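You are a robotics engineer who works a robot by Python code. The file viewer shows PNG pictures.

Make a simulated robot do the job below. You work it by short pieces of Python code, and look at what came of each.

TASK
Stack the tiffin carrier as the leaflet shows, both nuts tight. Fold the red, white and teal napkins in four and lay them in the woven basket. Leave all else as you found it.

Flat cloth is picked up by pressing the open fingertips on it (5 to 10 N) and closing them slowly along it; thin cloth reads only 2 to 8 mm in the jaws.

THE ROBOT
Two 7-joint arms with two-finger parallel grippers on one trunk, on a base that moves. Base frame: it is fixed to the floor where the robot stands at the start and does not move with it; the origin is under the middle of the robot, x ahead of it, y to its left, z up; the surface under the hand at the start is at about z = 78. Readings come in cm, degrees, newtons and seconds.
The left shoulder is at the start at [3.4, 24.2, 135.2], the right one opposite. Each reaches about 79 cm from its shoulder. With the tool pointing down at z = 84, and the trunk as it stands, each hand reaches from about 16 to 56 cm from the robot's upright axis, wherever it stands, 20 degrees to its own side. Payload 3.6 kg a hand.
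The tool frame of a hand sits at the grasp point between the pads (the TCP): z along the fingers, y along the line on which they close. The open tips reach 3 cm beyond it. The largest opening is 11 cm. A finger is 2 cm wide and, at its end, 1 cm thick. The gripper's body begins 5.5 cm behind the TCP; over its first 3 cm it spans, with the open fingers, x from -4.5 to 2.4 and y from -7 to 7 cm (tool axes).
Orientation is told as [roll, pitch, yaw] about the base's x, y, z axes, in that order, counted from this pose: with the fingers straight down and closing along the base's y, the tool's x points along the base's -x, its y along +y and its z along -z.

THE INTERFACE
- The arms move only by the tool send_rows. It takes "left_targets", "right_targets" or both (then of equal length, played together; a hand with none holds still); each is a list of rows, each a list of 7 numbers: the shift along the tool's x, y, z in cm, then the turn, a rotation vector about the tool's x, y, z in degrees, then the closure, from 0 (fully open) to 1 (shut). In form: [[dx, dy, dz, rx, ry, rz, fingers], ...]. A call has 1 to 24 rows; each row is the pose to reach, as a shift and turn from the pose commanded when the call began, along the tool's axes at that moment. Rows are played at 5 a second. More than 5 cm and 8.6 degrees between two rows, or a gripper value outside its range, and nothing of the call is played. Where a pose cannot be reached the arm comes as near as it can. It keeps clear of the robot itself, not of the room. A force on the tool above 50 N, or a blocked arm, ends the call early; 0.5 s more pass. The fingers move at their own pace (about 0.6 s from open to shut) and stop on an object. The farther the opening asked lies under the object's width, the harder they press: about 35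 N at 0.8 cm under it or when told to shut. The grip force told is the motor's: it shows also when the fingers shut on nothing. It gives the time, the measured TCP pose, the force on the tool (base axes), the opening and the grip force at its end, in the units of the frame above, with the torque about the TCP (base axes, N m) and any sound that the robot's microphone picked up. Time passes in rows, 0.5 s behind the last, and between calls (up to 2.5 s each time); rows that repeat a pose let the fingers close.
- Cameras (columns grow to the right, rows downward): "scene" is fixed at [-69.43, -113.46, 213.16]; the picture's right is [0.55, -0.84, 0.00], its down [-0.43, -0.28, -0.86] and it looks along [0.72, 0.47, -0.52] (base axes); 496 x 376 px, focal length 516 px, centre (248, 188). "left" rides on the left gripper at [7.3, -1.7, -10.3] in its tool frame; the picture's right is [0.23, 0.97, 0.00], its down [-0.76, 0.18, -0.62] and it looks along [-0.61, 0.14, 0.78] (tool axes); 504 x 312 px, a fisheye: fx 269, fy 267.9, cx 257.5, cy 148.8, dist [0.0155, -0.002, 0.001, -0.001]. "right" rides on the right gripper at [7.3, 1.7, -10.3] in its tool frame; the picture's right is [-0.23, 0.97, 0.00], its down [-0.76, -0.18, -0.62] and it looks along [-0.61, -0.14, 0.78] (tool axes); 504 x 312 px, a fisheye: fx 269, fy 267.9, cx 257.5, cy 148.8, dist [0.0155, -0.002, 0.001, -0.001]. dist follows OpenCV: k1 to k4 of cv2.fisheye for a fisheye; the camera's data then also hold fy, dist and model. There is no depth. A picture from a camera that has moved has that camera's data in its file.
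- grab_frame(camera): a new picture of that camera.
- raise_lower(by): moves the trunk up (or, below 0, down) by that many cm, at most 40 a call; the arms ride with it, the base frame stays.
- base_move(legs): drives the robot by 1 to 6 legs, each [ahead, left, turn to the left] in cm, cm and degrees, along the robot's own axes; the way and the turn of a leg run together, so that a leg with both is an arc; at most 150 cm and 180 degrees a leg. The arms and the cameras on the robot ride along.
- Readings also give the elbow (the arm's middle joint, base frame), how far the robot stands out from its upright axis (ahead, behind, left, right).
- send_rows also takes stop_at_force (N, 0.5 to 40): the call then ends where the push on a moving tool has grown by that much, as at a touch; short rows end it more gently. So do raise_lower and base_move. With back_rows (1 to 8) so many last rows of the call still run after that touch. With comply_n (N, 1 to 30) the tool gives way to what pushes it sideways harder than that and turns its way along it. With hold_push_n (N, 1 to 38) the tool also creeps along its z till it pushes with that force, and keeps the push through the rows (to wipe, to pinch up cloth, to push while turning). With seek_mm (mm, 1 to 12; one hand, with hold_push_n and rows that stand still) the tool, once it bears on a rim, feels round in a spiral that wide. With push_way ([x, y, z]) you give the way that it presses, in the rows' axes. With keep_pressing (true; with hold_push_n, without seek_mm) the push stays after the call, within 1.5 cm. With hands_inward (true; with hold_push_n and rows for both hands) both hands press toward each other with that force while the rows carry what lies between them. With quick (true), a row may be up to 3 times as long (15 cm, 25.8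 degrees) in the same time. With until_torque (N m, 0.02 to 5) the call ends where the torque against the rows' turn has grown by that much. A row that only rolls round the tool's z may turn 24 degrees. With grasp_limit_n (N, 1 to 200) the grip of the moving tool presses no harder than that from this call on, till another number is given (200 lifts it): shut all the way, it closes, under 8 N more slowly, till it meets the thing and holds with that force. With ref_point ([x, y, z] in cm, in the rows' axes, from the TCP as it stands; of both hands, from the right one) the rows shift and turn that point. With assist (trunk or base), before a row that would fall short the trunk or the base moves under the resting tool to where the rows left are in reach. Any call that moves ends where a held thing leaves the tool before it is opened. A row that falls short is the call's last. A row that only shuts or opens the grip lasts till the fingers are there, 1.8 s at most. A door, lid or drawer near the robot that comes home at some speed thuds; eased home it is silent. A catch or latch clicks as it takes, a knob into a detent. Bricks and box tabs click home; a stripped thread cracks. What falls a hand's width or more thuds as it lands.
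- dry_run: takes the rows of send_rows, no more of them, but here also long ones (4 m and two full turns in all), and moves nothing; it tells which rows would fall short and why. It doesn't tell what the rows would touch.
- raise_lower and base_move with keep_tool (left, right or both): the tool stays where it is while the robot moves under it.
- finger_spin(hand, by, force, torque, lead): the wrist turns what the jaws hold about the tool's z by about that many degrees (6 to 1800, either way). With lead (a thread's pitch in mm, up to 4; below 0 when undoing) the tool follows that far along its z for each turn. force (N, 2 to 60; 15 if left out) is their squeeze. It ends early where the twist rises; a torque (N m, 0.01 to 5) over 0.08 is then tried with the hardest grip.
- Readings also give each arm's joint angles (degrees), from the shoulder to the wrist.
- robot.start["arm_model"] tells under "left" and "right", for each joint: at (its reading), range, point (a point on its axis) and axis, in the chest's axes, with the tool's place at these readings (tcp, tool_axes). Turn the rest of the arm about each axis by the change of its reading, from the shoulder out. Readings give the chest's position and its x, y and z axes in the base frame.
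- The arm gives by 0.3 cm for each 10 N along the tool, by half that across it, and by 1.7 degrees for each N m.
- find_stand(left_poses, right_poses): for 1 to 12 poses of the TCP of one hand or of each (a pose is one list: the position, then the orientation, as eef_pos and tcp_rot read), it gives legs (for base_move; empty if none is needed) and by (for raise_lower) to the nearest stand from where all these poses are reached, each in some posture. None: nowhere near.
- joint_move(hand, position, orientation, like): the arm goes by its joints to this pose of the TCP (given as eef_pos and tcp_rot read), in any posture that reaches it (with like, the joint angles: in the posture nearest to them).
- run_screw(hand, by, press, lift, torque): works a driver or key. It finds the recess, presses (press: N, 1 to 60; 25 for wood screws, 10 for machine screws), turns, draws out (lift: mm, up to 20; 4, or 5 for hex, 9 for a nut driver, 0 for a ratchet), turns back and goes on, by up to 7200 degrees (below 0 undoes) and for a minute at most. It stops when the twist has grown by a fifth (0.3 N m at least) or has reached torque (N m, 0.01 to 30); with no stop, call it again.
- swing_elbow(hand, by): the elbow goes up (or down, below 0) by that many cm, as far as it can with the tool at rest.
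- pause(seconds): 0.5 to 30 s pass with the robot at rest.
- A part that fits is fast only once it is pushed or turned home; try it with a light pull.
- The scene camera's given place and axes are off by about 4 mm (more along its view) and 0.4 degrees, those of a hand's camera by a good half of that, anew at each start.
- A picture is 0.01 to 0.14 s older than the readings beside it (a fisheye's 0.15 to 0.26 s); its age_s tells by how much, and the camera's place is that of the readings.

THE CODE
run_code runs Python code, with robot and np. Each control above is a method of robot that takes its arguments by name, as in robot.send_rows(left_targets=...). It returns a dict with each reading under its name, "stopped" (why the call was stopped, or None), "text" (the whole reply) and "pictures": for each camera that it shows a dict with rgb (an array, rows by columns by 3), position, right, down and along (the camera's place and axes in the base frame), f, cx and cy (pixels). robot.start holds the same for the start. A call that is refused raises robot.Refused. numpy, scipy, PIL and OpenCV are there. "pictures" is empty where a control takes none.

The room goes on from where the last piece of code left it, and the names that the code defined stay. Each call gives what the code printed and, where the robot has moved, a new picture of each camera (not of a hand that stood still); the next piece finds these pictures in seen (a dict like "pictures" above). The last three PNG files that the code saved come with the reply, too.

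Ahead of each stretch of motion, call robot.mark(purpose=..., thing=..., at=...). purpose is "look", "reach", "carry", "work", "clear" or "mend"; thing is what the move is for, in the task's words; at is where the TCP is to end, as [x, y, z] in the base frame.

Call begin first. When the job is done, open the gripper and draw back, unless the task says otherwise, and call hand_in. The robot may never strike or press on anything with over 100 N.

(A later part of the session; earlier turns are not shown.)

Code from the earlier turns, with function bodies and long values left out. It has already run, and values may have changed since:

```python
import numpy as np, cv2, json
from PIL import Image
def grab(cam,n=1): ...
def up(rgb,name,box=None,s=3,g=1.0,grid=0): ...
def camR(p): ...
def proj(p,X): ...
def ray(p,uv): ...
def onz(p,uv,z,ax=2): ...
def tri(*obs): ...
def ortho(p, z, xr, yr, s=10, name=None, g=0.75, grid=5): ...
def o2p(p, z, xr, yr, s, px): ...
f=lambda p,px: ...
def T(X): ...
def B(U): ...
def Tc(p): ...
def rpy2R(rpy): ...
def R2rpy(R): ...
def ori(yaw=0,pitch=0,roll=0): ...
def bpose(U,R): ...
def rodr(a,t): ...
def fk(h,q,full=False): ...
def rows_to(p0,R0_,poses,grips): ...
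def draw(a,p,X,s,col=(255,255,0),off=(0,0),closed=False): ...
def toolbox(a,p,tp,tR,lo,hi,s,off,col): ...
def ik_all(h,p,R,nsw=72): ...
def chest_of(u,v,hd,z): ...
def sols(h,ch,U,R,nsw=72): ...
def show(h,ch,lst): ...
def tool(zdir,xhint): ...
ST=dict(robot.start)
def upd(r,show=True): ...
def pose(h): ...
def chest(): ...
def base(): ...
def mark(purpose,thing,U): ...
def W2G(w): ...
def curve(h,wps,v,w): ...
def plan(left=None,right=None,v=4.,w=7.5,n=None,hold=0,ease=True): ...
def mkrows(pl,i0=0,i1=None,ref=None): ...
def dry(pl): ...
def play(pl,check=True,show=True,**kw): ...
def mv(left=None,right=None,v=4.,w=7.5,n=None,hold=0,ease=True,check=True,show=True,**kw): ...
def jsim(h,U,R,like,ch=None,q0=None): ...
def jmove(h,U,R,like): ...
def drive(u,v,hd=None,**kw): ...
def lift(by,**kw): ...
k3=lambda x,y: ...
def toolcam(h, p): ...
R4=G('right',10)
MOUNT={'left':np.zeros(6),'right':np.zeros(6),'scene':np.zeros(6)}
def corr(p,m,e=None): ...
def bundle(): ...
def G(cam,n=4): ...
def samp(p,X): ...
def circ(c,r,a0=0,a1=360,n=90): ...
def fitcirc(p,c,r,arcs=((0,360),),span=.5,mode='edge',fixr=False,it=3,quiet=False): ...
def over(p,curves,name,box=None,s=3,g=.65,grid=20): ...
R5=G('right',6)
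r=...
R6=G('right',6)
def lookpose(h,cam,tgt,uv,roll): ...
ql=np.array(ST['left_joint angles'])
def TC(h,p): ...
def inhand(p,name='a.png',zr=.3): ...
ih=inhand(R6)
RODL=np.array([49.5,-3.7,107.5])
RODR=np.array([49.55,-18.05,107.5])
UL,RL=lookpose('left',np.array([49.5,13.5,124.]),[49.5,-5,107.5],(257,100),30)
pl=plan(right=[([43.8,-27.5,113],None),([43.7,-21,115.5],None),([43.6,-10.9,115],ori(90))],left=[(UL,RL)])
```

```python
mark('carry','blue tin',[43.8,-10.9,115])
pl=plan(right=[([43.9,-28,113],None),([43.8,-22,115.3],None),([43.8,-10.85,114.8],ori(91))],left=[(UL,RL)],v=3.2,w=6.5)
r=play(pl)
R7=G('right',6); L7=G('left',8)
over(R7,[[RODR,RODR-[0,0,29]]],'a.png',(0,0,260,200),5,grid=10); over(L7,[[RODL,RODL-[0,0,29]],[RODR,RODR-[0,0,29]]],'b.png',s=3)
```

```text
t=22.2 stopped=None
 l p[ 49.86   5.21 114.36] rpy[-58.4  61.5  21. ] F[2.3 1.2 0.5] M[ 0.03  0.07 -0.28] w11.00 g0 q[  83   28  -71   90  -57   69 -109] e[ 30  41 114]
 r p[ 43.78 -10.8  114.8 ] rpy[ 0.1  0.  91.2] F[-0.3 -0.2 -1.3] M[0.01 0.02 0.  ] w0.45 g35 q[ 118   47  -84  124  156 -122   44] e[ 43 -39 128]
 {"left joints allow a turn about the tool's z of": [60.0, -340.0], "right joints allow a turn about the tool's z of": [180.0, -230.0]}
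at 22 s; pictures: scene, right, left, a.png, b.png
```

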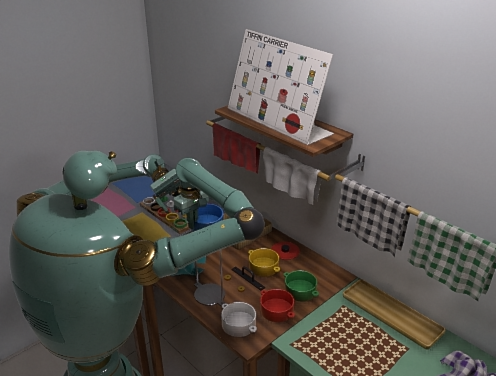

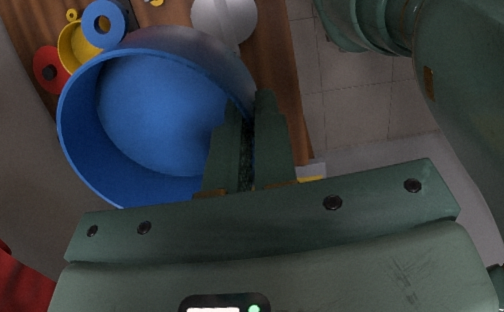

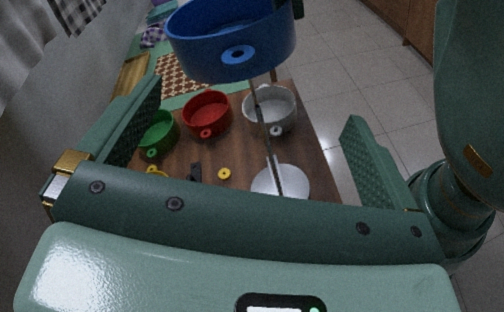

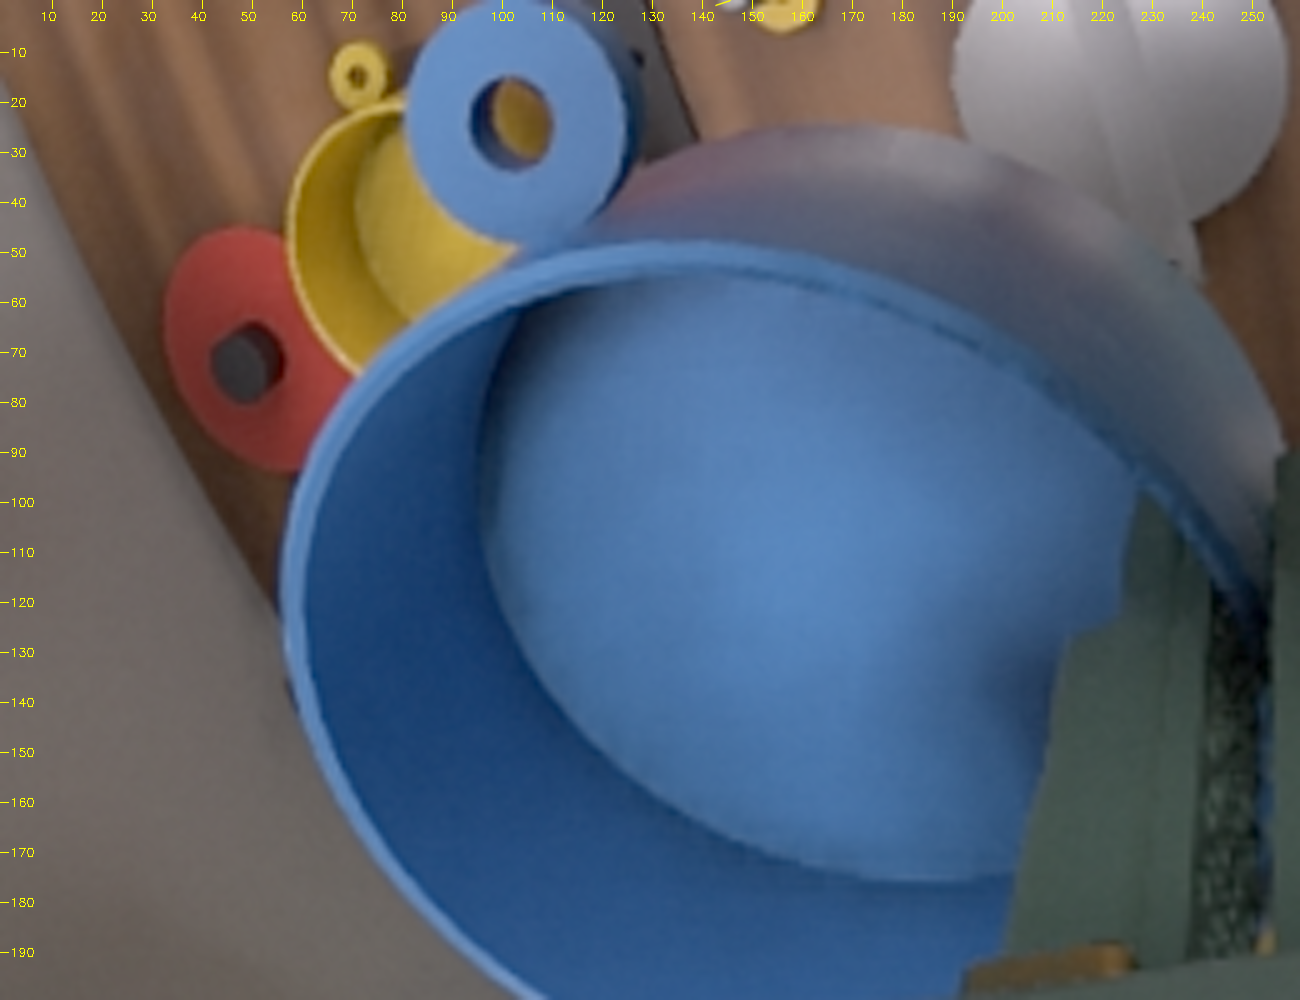

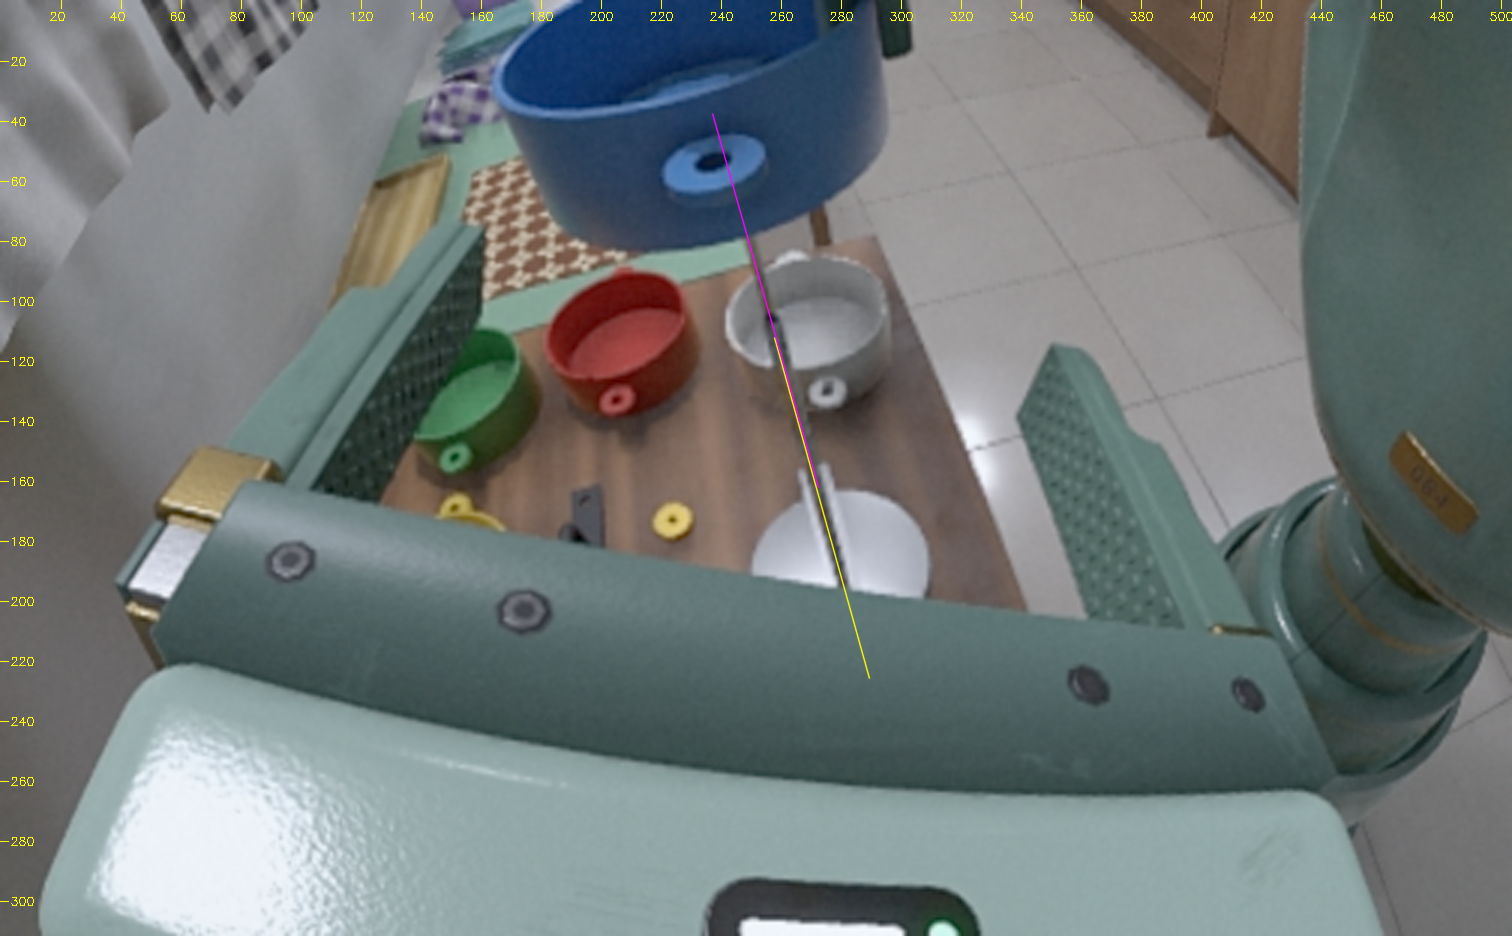

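```python
L7=G('left',16)
up(L7['rgb'],'a.png',(210,30,300,130),11,.7,10)
up(R7['rgb'],'b.png',(120,0,180,30),16,.7,5)
pr,Rr=pose('right'); c,e,yw=ih
eR=pr+Rr@e; eL=pr+Rr@np.array([2*c[0]-e[0],2*c[1]-e[1],e[2]]); print('ears by right arm',eL,eR)
ce,re=fitcirc(L7,onz(L7,(237.5,53.5),eL[2]),1.25,span=.3)
print(onz(L7,(256.5,105),-3.7,1),onz(L7,(256.5,105),107.5))
```

```text
ears by right arm [ 49.44  -3.49 113.27] [ 49.52 -17.77 113.27]
  circle [ 49.76  -4.59 113.27] r 1.331 inl 82/90
[ 49.43  -3.7  108.32] [ 49.43  -4.58 107.5 ]
at 22 s; pictures: a.png, b.png
```

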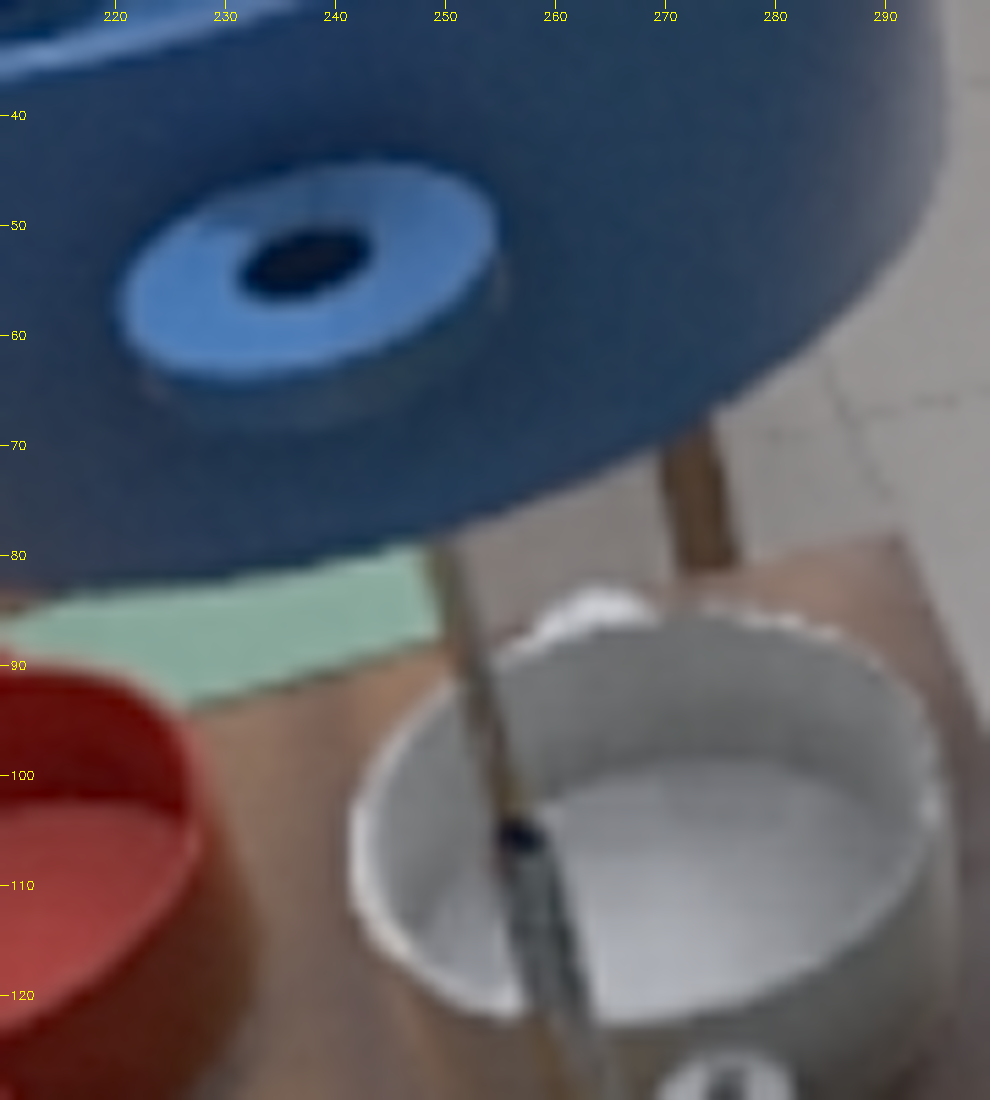

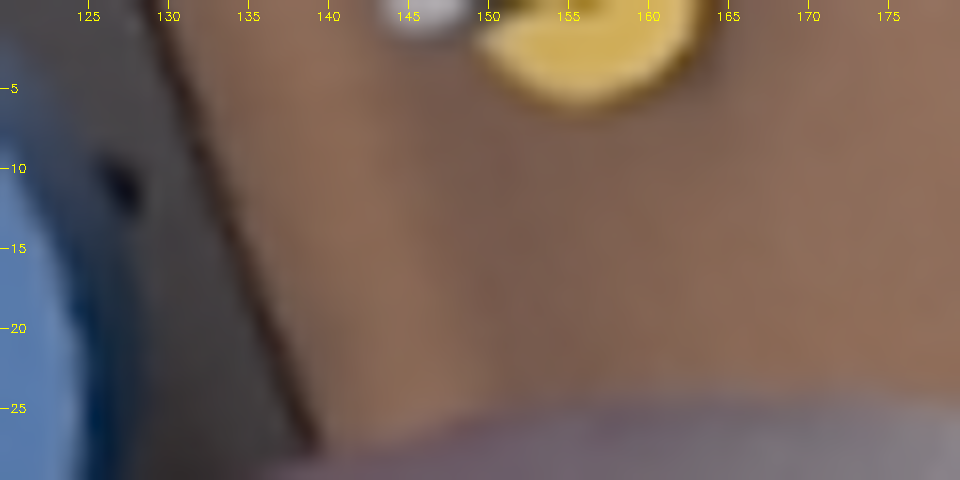

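```python
def aligned(dL,dR,z,eL,eR,h='right'):
    """dL,dR: wanted shifts (u,v) of the left and right hole"""
    p,R=pose(h); dy=np.degrees((dR[0]-dL[0])/14.3); m=(eL+eR)/2; d=np.array([(dL[0]+dR[0])/2,(dL[1]+dR[1])/2,0])
    Rz=rodr(np.array([0,0,1.]),np.radians(dy)); pn=m+d+Rz@(p-m); pn[2]=z
    yaw=R2rpy(R)[2]+dy; print('  aim',pn,'yaw %.2f'%yaw); return pn,yaw
tR=onz(R7,(146,0),107.65); print(tR)
pn,yaw=aligned([-.31,-.25],tR[:2]-eR[:2],110.7,eL,eR)
mark('carry','blue tin',pn)
r=mv(right=[(pn+[0,0,3],ori(yaw)),(pn,ori(yaw))],n=4,check=False,stop_at_force=4)
R8=G('right',8); L8=G('left',12)
up(L8['rgb'],'a.png',(220,60,300,130),13,.7,5)
up(R8['rgb'],'b.png',(70,0,170,70),12,.7,5)
```

```text
[ 49.24 -18.   107.65]
  aim [ 43.49 -11.05 110.7 ] yaw 91.32
t=24.3 stopped=None
 l p[ 49.87   5.22 114.36] rpy[-58.4  61.5  21.1] F[2.4 1.1 0.6] M[ 0.04  0.08 -0.29] w11.00 g0 q[  83   28  -71   90  -57   69 -109] e[ 30  41 114]
 r p[ 43.49 -11.05 110.75] rpy[ 0.1 -0.1 91.2] F[-0.1 -0.1 -1.3] M[-0.    0.06  0.  ] w0.45 g35 q[ 112   48  -85  128  147 -118   44] e[ 43 -40 126]
 {"right joints allow a turn about the tool's z of": [170.0, -240.0]}
at 24 s; pictures: scene, right, a.png, b.png
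```

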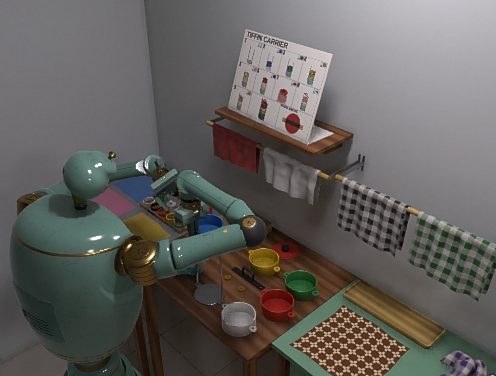

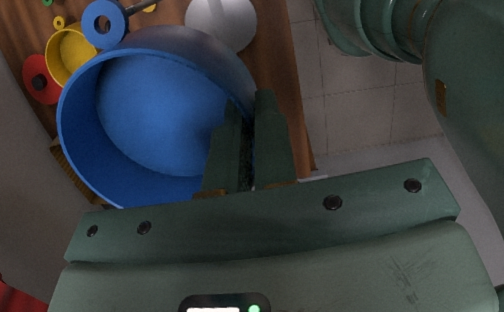

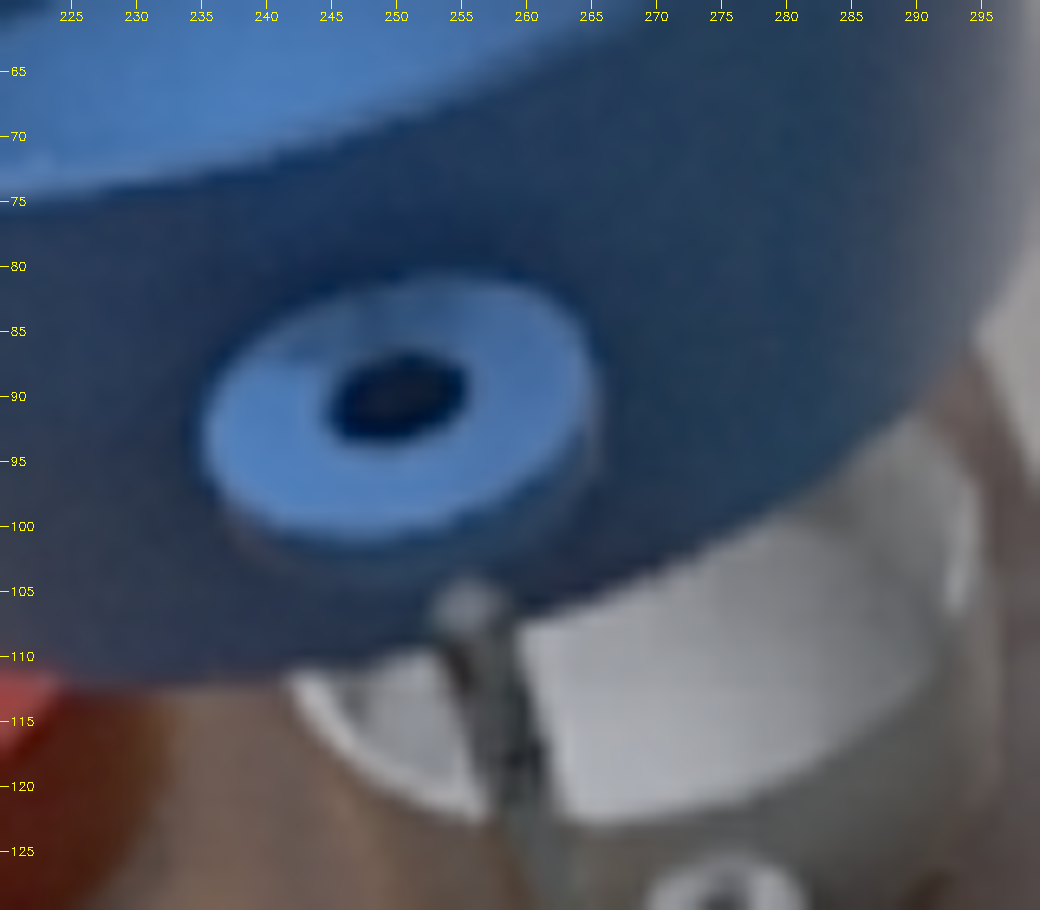

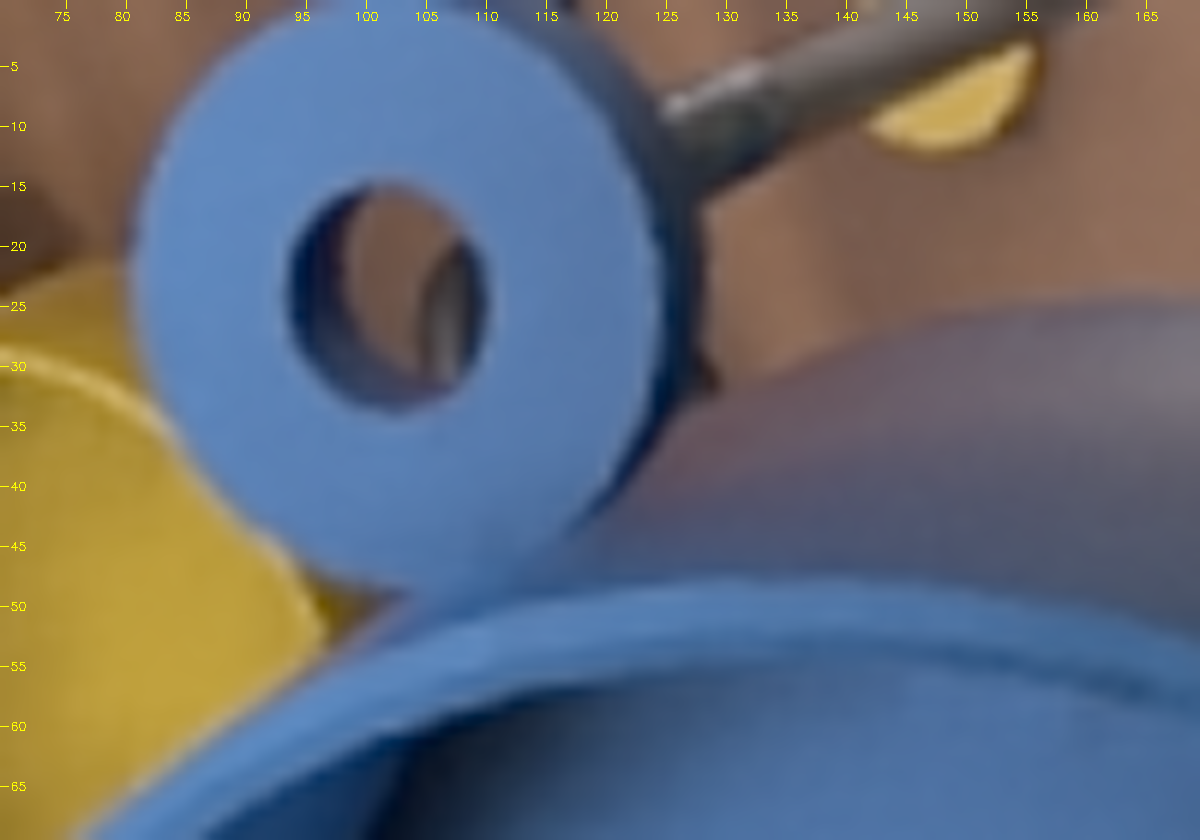

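```python
def ears(ih):
    pr,Rr=pose('right'); c,e,yw=ih
    return pr+Rr@np.array([2*c[0]-e[0],2*c[1]-e[1],e[2]]),pr+Rr@e
def vortho(p,ax,val,hr,zr,s,name=None,g=.65,grid=.5,flip=False):
    """picture laid on the upright plane coordinate ax = val"""
    hs=np.arange(hr[0],hr[1],1/s); zs=np.arange(zr[1],zr[0],-1/s); Z,Hh=np.meshgrid(zs,hs,indexing='ij')
    Xp=np.stack([Hh,np.full_like(Z,val),Z],-1) if ax==1 else np.stack([np.full_like(Z,val),Hh,Z],-1)
    uv=proj(p,Xp).astype(np.float32); a=cv2.remap(np.asarray(p['rgb']).astype(np.float32),uv[...,0],uv[...,1],cv2.INTER_CUBIC)
    a=np.ascontiguousarray((np.clip(a/255,0,1)**g*255).astype(np.uint8)); b=a.copy()
    for x in np.arange(np.ceil(hr[0]/grid)*grid,hr[1],grid):
        j=int(round((x-hr[0])*s)); cv2.line(b,(j,0),(j,a.shape[0]),(255,255,255),1)
        for im in(a,b): cv2.putText(im,'%g'%x,(j+2,12),0,.4,(255,255,0),1)
    for z in np.arange(np.ceil(zr[0]/grid)*grid,zr[1],grid):
        i=int(round((zr[1]-z)*s)); cv2.line(b,(0,i),(a.shape[1],i),(255,255,255),1)
        for im in(a,b): cv2.putText(im,'%g'%z,(2,i-2),0,.4,(255,255,0),1)
    a=cv2.addWeighted(a,.8,b,.2,0)
    if name: Image.fromarray(a).save(name)
    return a
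ih=inhand(R8,'t.png'); eL,eR=ears(ih); print(eL,eR)
ce,re=fitcirc(L8,onz(L8,(250.2,90.3),eL[2]+.65),1.25,span=.3)
a=vortho(L8,1,-3.72,(47.5,51.5),(104,112),100); b=vortho(R8,0,eR[0],(-20,-16),(103,111),100)
Image.fromarray(np.hstack([a,b])).save('a.png'); up(L8['rgb'],'b.png',(150,0,330,130),7,.7,10)
```

```text
circle [-0.03 -5.7   0.26] r 5.861 inl 32/49
  circle [ 7.14 -5.54  1.51] r 1.270 inl 40/42
  circle [ 7.11 -5.57  1.51] r 1.242 inl 55/56
  circle [ 7.11 -5.59  1.51] r 0.485 inl 43/43
  ear dist 7.14 yaw 1.03
[ 49.16  -3.76 109.24] [ 49.2  -18.05 109.22]
  circle [ 49.62  -3.93 109.89] r 1.261 inl 77/90
at 24 s; pictures: t.png, a.png, b.png
```

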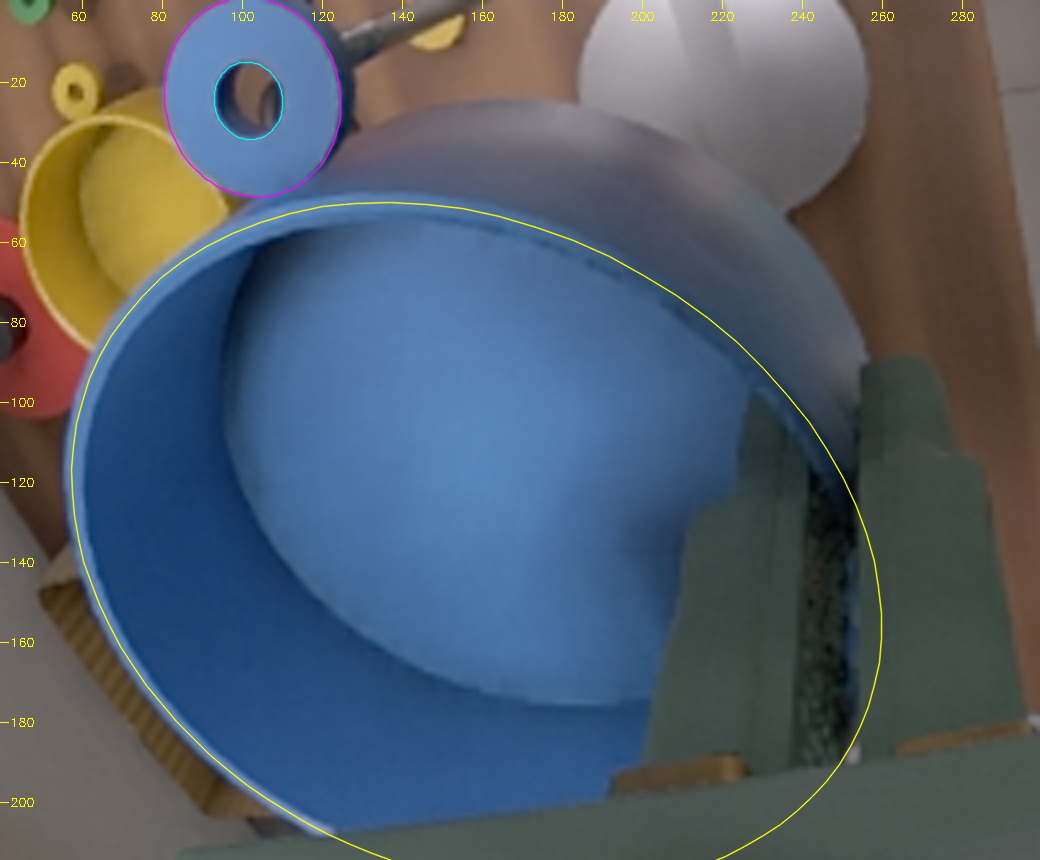

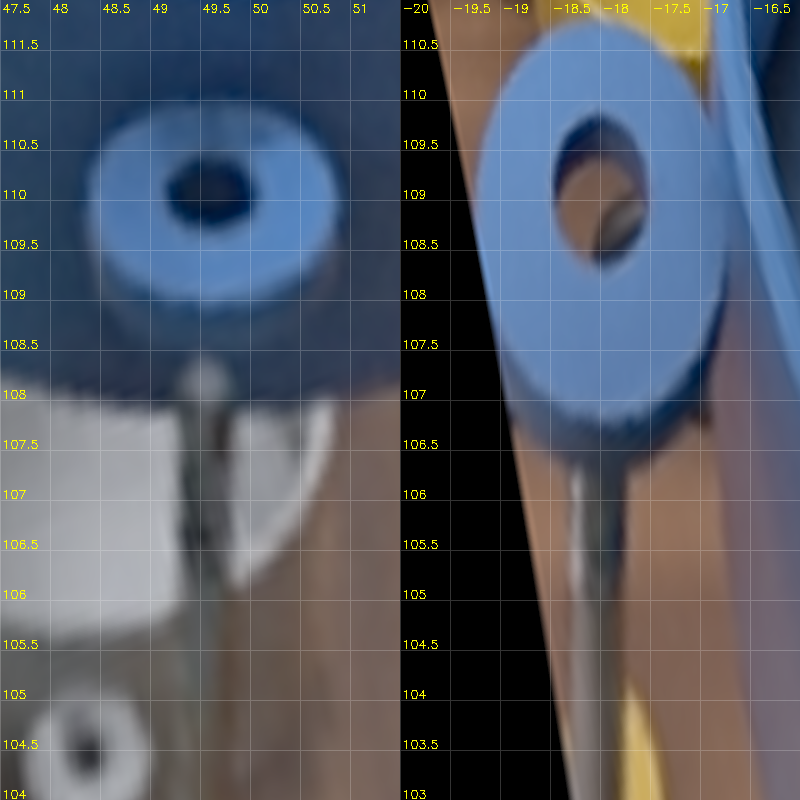

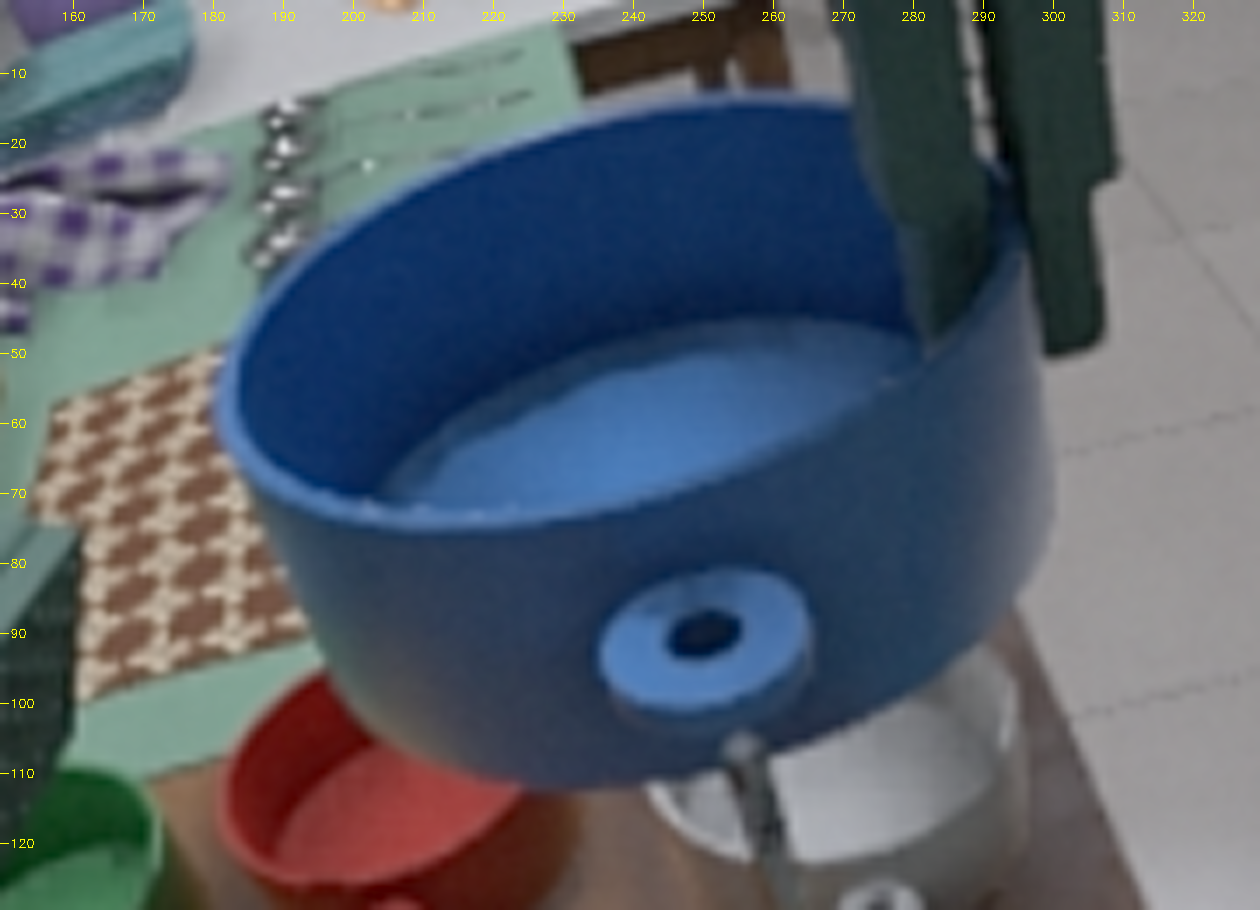

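```python
for z in(111.0,111.15,111.3): cr,rr=fitcirc(L8,[49.6,-11,z],5.86,arcs=((-130,150),),mode='ridge',span=.5)
a=vortho(L7,1,-18.05,(47.5,51.5),(95,103),100); b=vortho(L7,1,-3.72,(47.5,51.5),(104,112),100); c_=vortho(L8,1,-10.9,(42.5,56.5),(105,113),100)
Image.fromarray(np.hstack([a,b])).save('a.png'); Image.fromarray(c_).save('b.png')
```

```text
circle [ 49.62 -11.23 111.  ] r 5.734 inl 46/70
  circle [ 49.61 -10.95 111.15] r 5.668 inl 43/70
  circle [ 49.61 -10.67 111.3 ] r 5.604 inl 47/70
at 24 s; pictures: a.png, b.png
```

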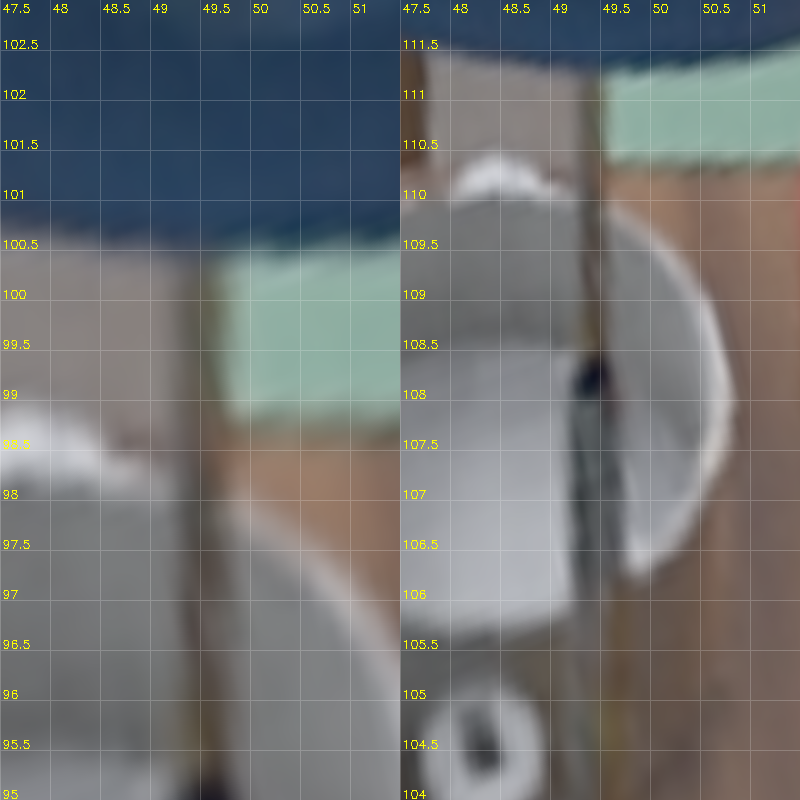

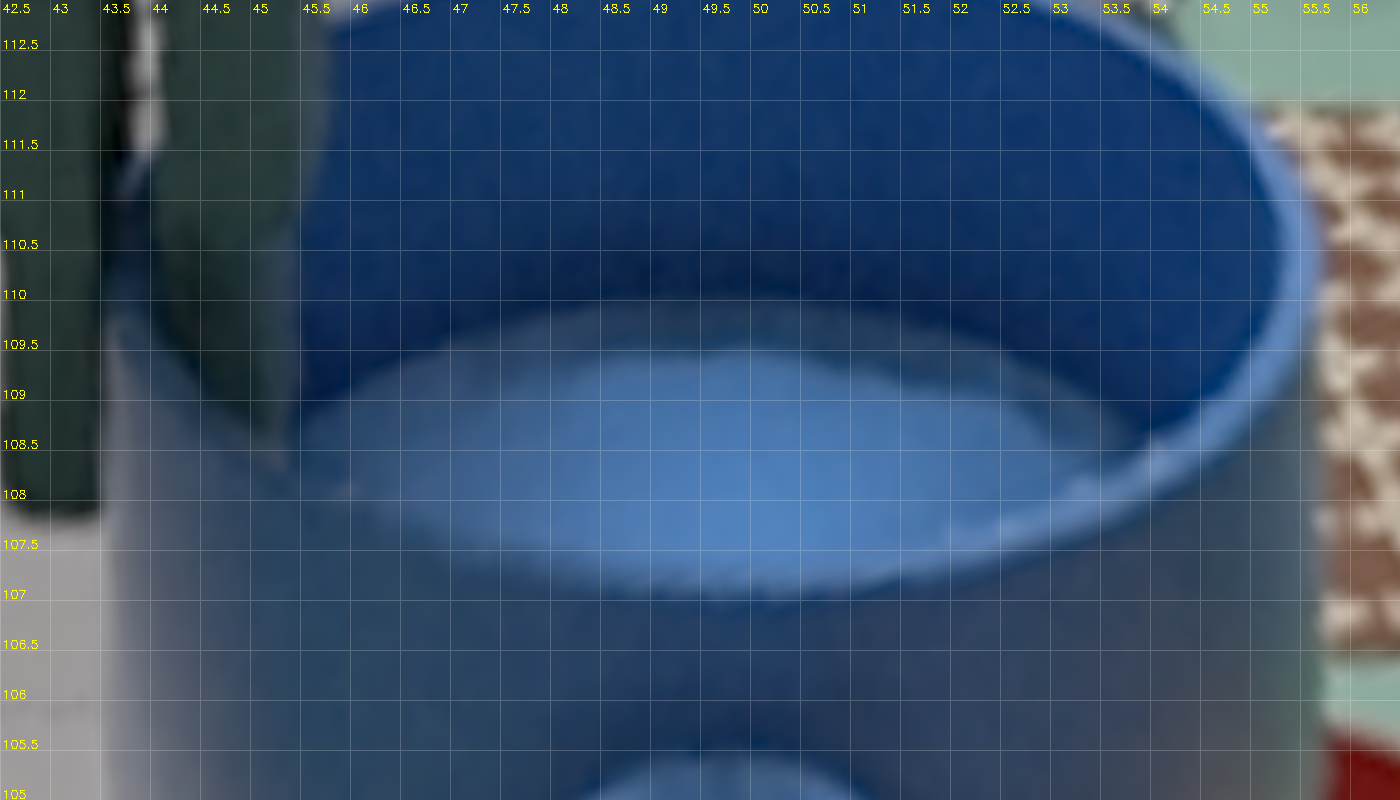

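```python
def segd(a,b,c,d):
    t=np.linspace(0,1,40)[:,None]; return np.linalg.norm((a+(b-a)*t)[:,None]-(c+(d-c)*t)[None],axis=2).min()
for z in(105,98,91,84):
    U=np.array([43.45,-11.05,z]); s=[x for x in sols('right',chest(),U,ori(91.2)) if x[0][5]<0]
    print(z,[(int(x[3][0]),int(x[3][2]),round(segd(x[3],U+[0,0,19],RODR,RODR-[0,0,30]),1)) for x in s[::3]])
mark('carry','blue tin',[43.45,-11.05,106.5])
r=mv(right=[([43.45,-11.05,106.5],ori(91.2))],n=6,check=False,stop_at_force=3)
R9=G('right',4); L9=G('left',8)
up(L9['rgb'],'a.png',(220,70,310,160),8,.7,5); up(R9['rgb'],'b.png',(50,0,170,80),8,.7,5)
```

```text
105 [(37, 141, np.float64(18.9)), (39, 138, np.float64(18.9)), (40, 134, np.float64(18.9)), (41, 132, np.float64(18.9)), (42, 128, np.float64(18.4)), (43, 125, np.float64(18.0)), (43, 119, np.float64(16.3)), (43, 112, np.float64(13.8))]
98 [(41, 137, np.float64(13.3)), (42, 134, np.float64(13.3)), (43, 130, np.float64(13.2)), (43, 128, np.float64(13.0)), (43, 124, np.float64(12.5)), (43, 117, np.float64(11.4)), (42, 110, np.float64(10.1)), (40, 104, np.float64(9.0))]
91 [(45, 130, np.float64(9.0)), (45, 127, np.float64(8.5)), (45, 123, np.float64(8.0)), (44, 117, np.float64(7.3)), (42, 111, np.float64(7.0)), (39, 105, np.float64(7.1)), (36, 99, np.float64(7.7))]
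84 [(47, 125, np.float64(5.7)), (46, 120, np.float64(5.3)), (44, 115, np.float64(5.8)), (42, 109, np.float64(6.4)), (38, 104, np.float64(7.1)), (35, 99, np.float64(7.9)), (31, 94, np.float64(8.6))]
t=26.5 stopped=None
 l p[ 49.87   5.22 114.37] rpy[-58.4  61.5  21. ] F[2.3 1.2 0.7] M[ 0.04  0.07 -0.27] w11.00 g0 q[  83   28  -71   90  -57   69 -109] e[ 30  41 114]
 r p[ 43.46 -11.02 106.43] rpy[-0.1  0.2 91.3] F[-0.2 -0.1 -1.3] M[0.01 0.04 0.01] w0.45 g35 q[ 104   49  -84  131  138 -117   44] e[ 44 -40 123]
 {"right joints allow a turn about the tool's z of": [170.0, -250.0]}
at 27 s; pictures: scene, right, a.png, b.png
```

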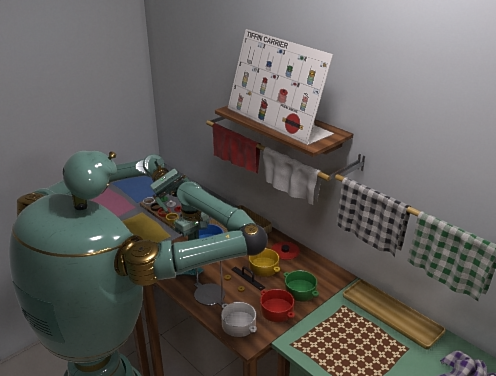

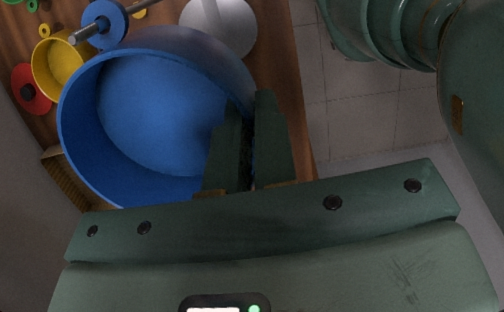

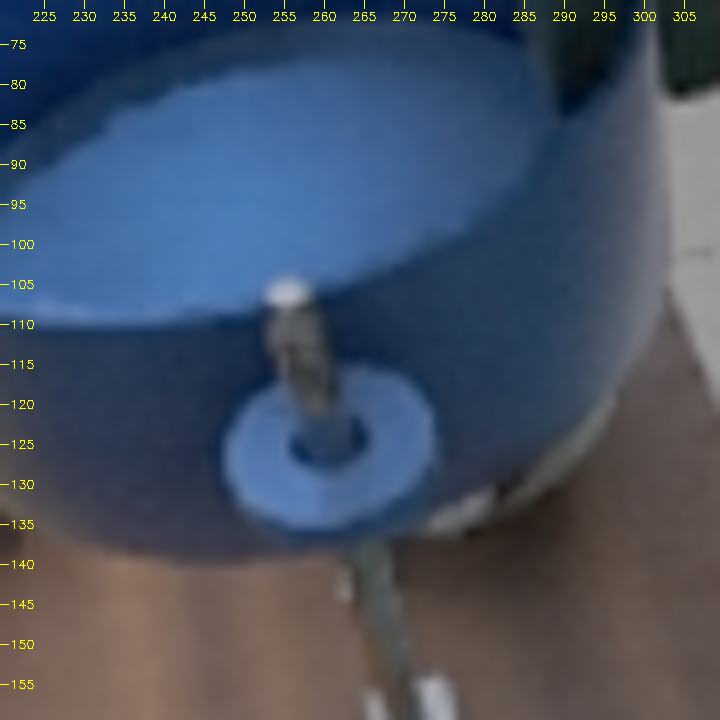

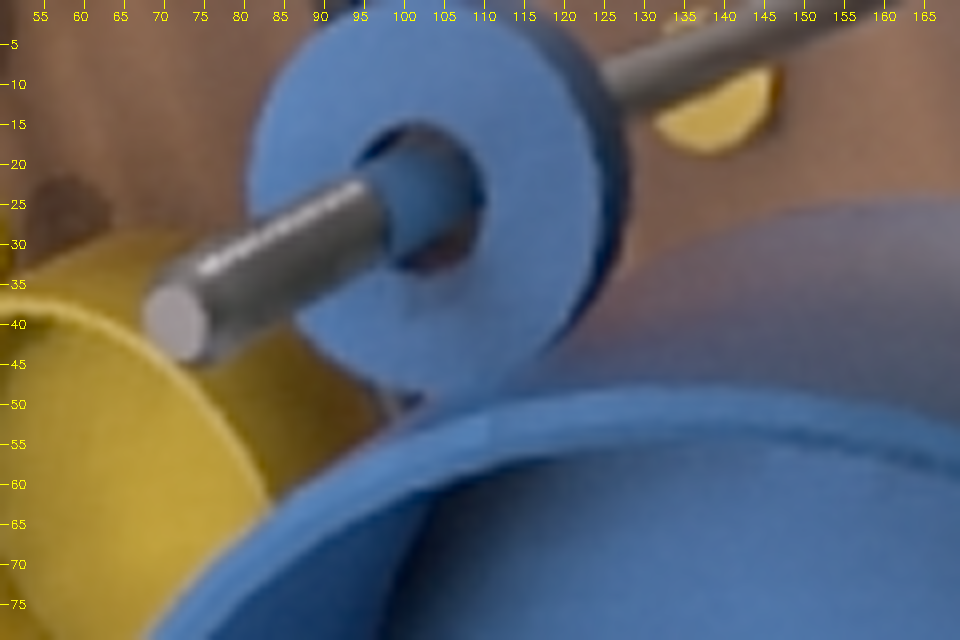

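```python
mark('carry','blue tin',[43.45,-11.05,83.8])
r=mv(right=[([43.45,-11.05,86],ori(91.2))],v=2.2,check=True)
print(T(ST['right_ft_force']))
if not r['stopped'] and np.linalg.norm(np.array(ST['right_ft_force'])-[0,0,-1.3])<3:
    r=mv(right=[([43.45,-11.05,83.0],ori(91.2))],n=8,ease=False,check=False,stop_at_force=3)
R10=G('right',4); L10=G('left',8)
up(L10['rgb'],'a.png',(200,70,340,210),6,.7,10); up(R10['rgb'],'b.png',s=2.5)
```

```text
t=29.1 stopped=None
 l p[ 49.86   5.22 114.37] rpy[-58.4  61.5  21.1] F[2.1 0.9 0.5] M[ 0.03  0.07 -0.26] w11.00 g0 q[  83   28  -71   90  -57   69 -109] e[ 30  41 114]
 r p[ 43.46 -11.11  86.03] rpy[ 0.  -0.2 91.3] F[-0.1  0.5 -1.1] M[0.04 0.09 0.04] w0.45 g36 q[  71   47  -90  124   95 -101   32] e[ 42 -40 109]
 {"right joints allow a turn about the tool's z of": [140.0, -200.0]}
[-0.12  0.49 -1.1 ]
t=30.9 stopped=stopped in row 7 (right hand): the force on the tool changed by as much as was asked; the commanded pose now lies on the row's line, as far along as the tool got
 l p[ 49.83   5.22 114.38] rpy[-58.4  61.5  21. ] F[2.3 1.  0.6] M[ 0.03  0.07 -0.29] w11.00 g0 q[  83   28  -71   90  -57   69 -110] e[ 30  41 114]
 r p[ 43.46 -11.02  84.26] rpy[-0.2  0.1 90.9] F[-1.3 -0.  -1.3] M[0.02 0.1  0.09] w0.45 g35 q[  68   46  -90  122   91 -100   31] e[ 41 -39 108]
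 {"right joints allow a turn about the tool's z of": [140.0, -200.0], 'stopped in row 7 (right hand)': "the force on the tool changed by as much as was asked; the commanded pose now lies on the row's line, as far along as the tool got"}
at 31 s; pictures: scene, right, a.png, b.png
```

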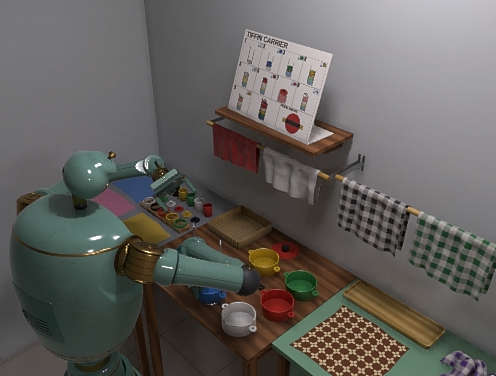

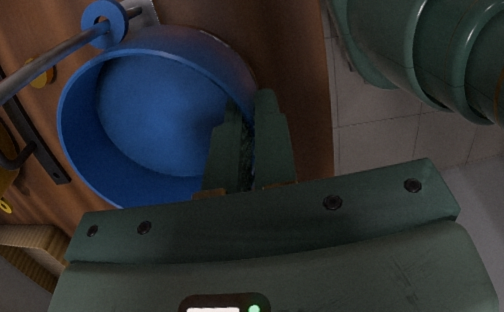

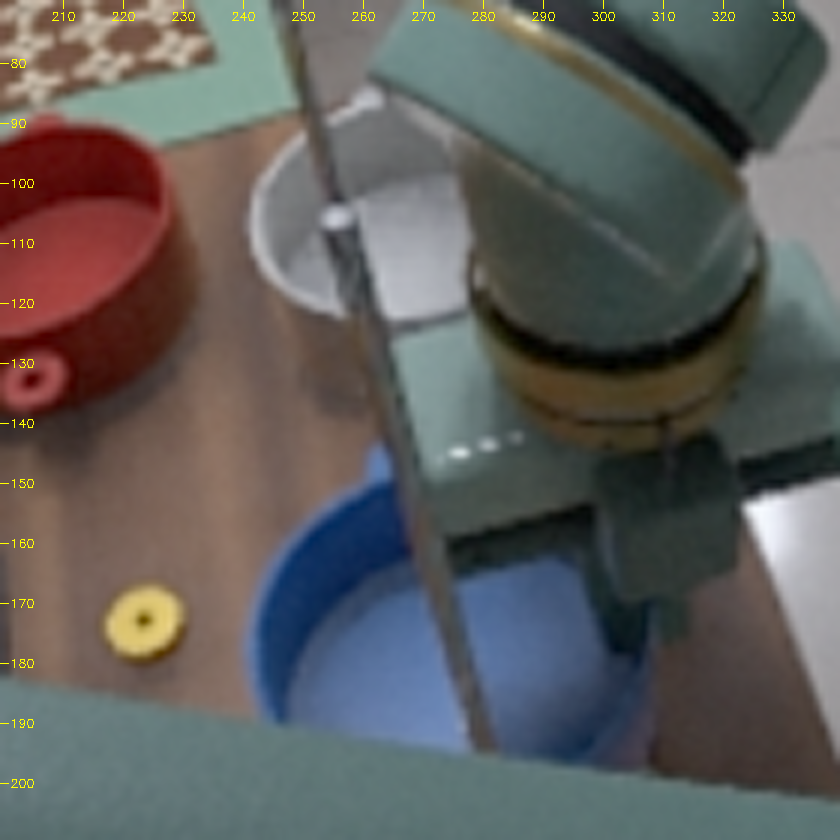

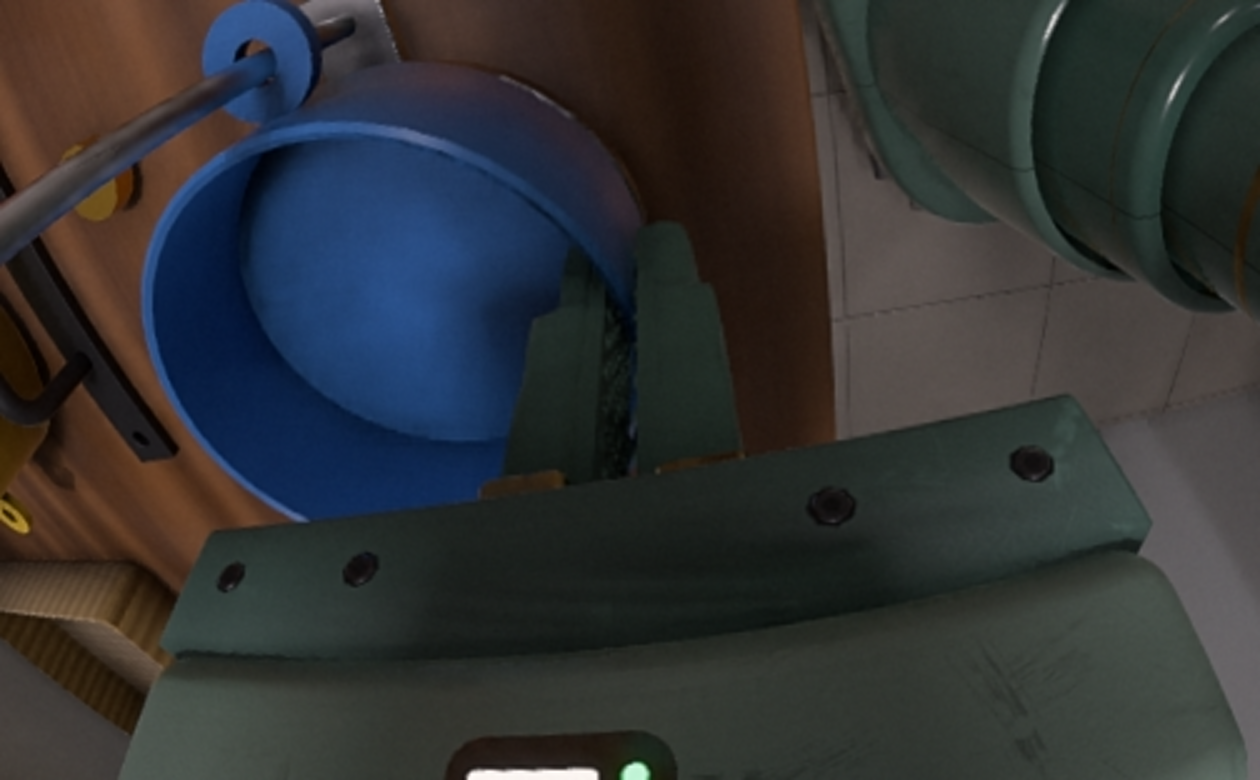

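```python
mark('clear','blue tin',[41.3,-12,89.5])
g=W2G(1.5)
r=mv(right=[(None,None,g)],n=1,check=False,show=False)
pl=plan(right=[([43.3,-11.05,88],None),([41.2,-13,90],None),([41,-22,90.5],None),([46,-30,90.5],None),([60,-32.5,89.5],None),([69.8,-33,87.3],ori(90.3))],v=3.8)
print(dry(pl))
mark('reach','green tin',[69.8,-33,87.3])
r=play(pl)
def tinlook(c0,arcs=((-170,70),)):
    p=G('right',8)
    c,r_=fitcirc(p,[c0[0],c0[1],83.1],5.86,arcs=arcs,mode='ridge',span=.7,quiet=True)
    z=p['position'][2]-(p['position'][2]-83.1)*5.86/r_; c=p['position']+(c-p['position'])*5.86/r_
    c,r_=fitcirc(p,c,5.86,arcs=arcs,mode='ridge',span=.3)
    a=np.radians(c0[2]); e,re=fitcirc(p,c+[7.15*np.sin(a),-7.15*np.cos(a),-1.25],1.25,arcs=((-90,60),(120,270)),span=.5,fixr=True)
    yaw=np.degrees(np.arctan2(e[0]-c[0],c[1]-e[1])); print('  yaw %.2f dist %.2f'%(yaw,np.hypot(*(e-c)[:2])))
    over(p,[circ(c,r_),circ(e,re)],'a.png',(50,0,400,215),4); return p,c,yaw
R11,cg,yg=tinlook([75.6,-33,.3])
ortho(R11,cg[2],(62,84),(-44,-22),36,'b.png',grid=1);
```

```text
every row is in reach
t=35.0 stopped=None
 l p[ 49.85   5.2  114.38] rpy[-58.3  61.5  21.1] F[2.5 1.1 0.5] M[ 0.02  0.08 -0.31] w11.00 g0 q[  83   28  -71   90  -57   69 -110] e[ 30  41 114]
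 r p[ 69.83 -32.96  87.32] rpy[ 0.1  0.1 90.5] F[0.1 0.1 0.2] M[-0.02  0.01  0.  ] w1.45 g0 q[ 76  48 -77  56 109 -95 -42] e[ 42 -40 112]
 {"right joints allow a turn about the tool's z of": [220.0, -130.0]}
  circle [ 75.8 -32.8  83. ] r 5.859 inl 55/60
  circle [ 75.81 -39.97  81.75] r 1.250 inl 42/42
  yaw 0.07 dist 7.17
at 35 s; pictures: scene, right, a.png, b.png
```

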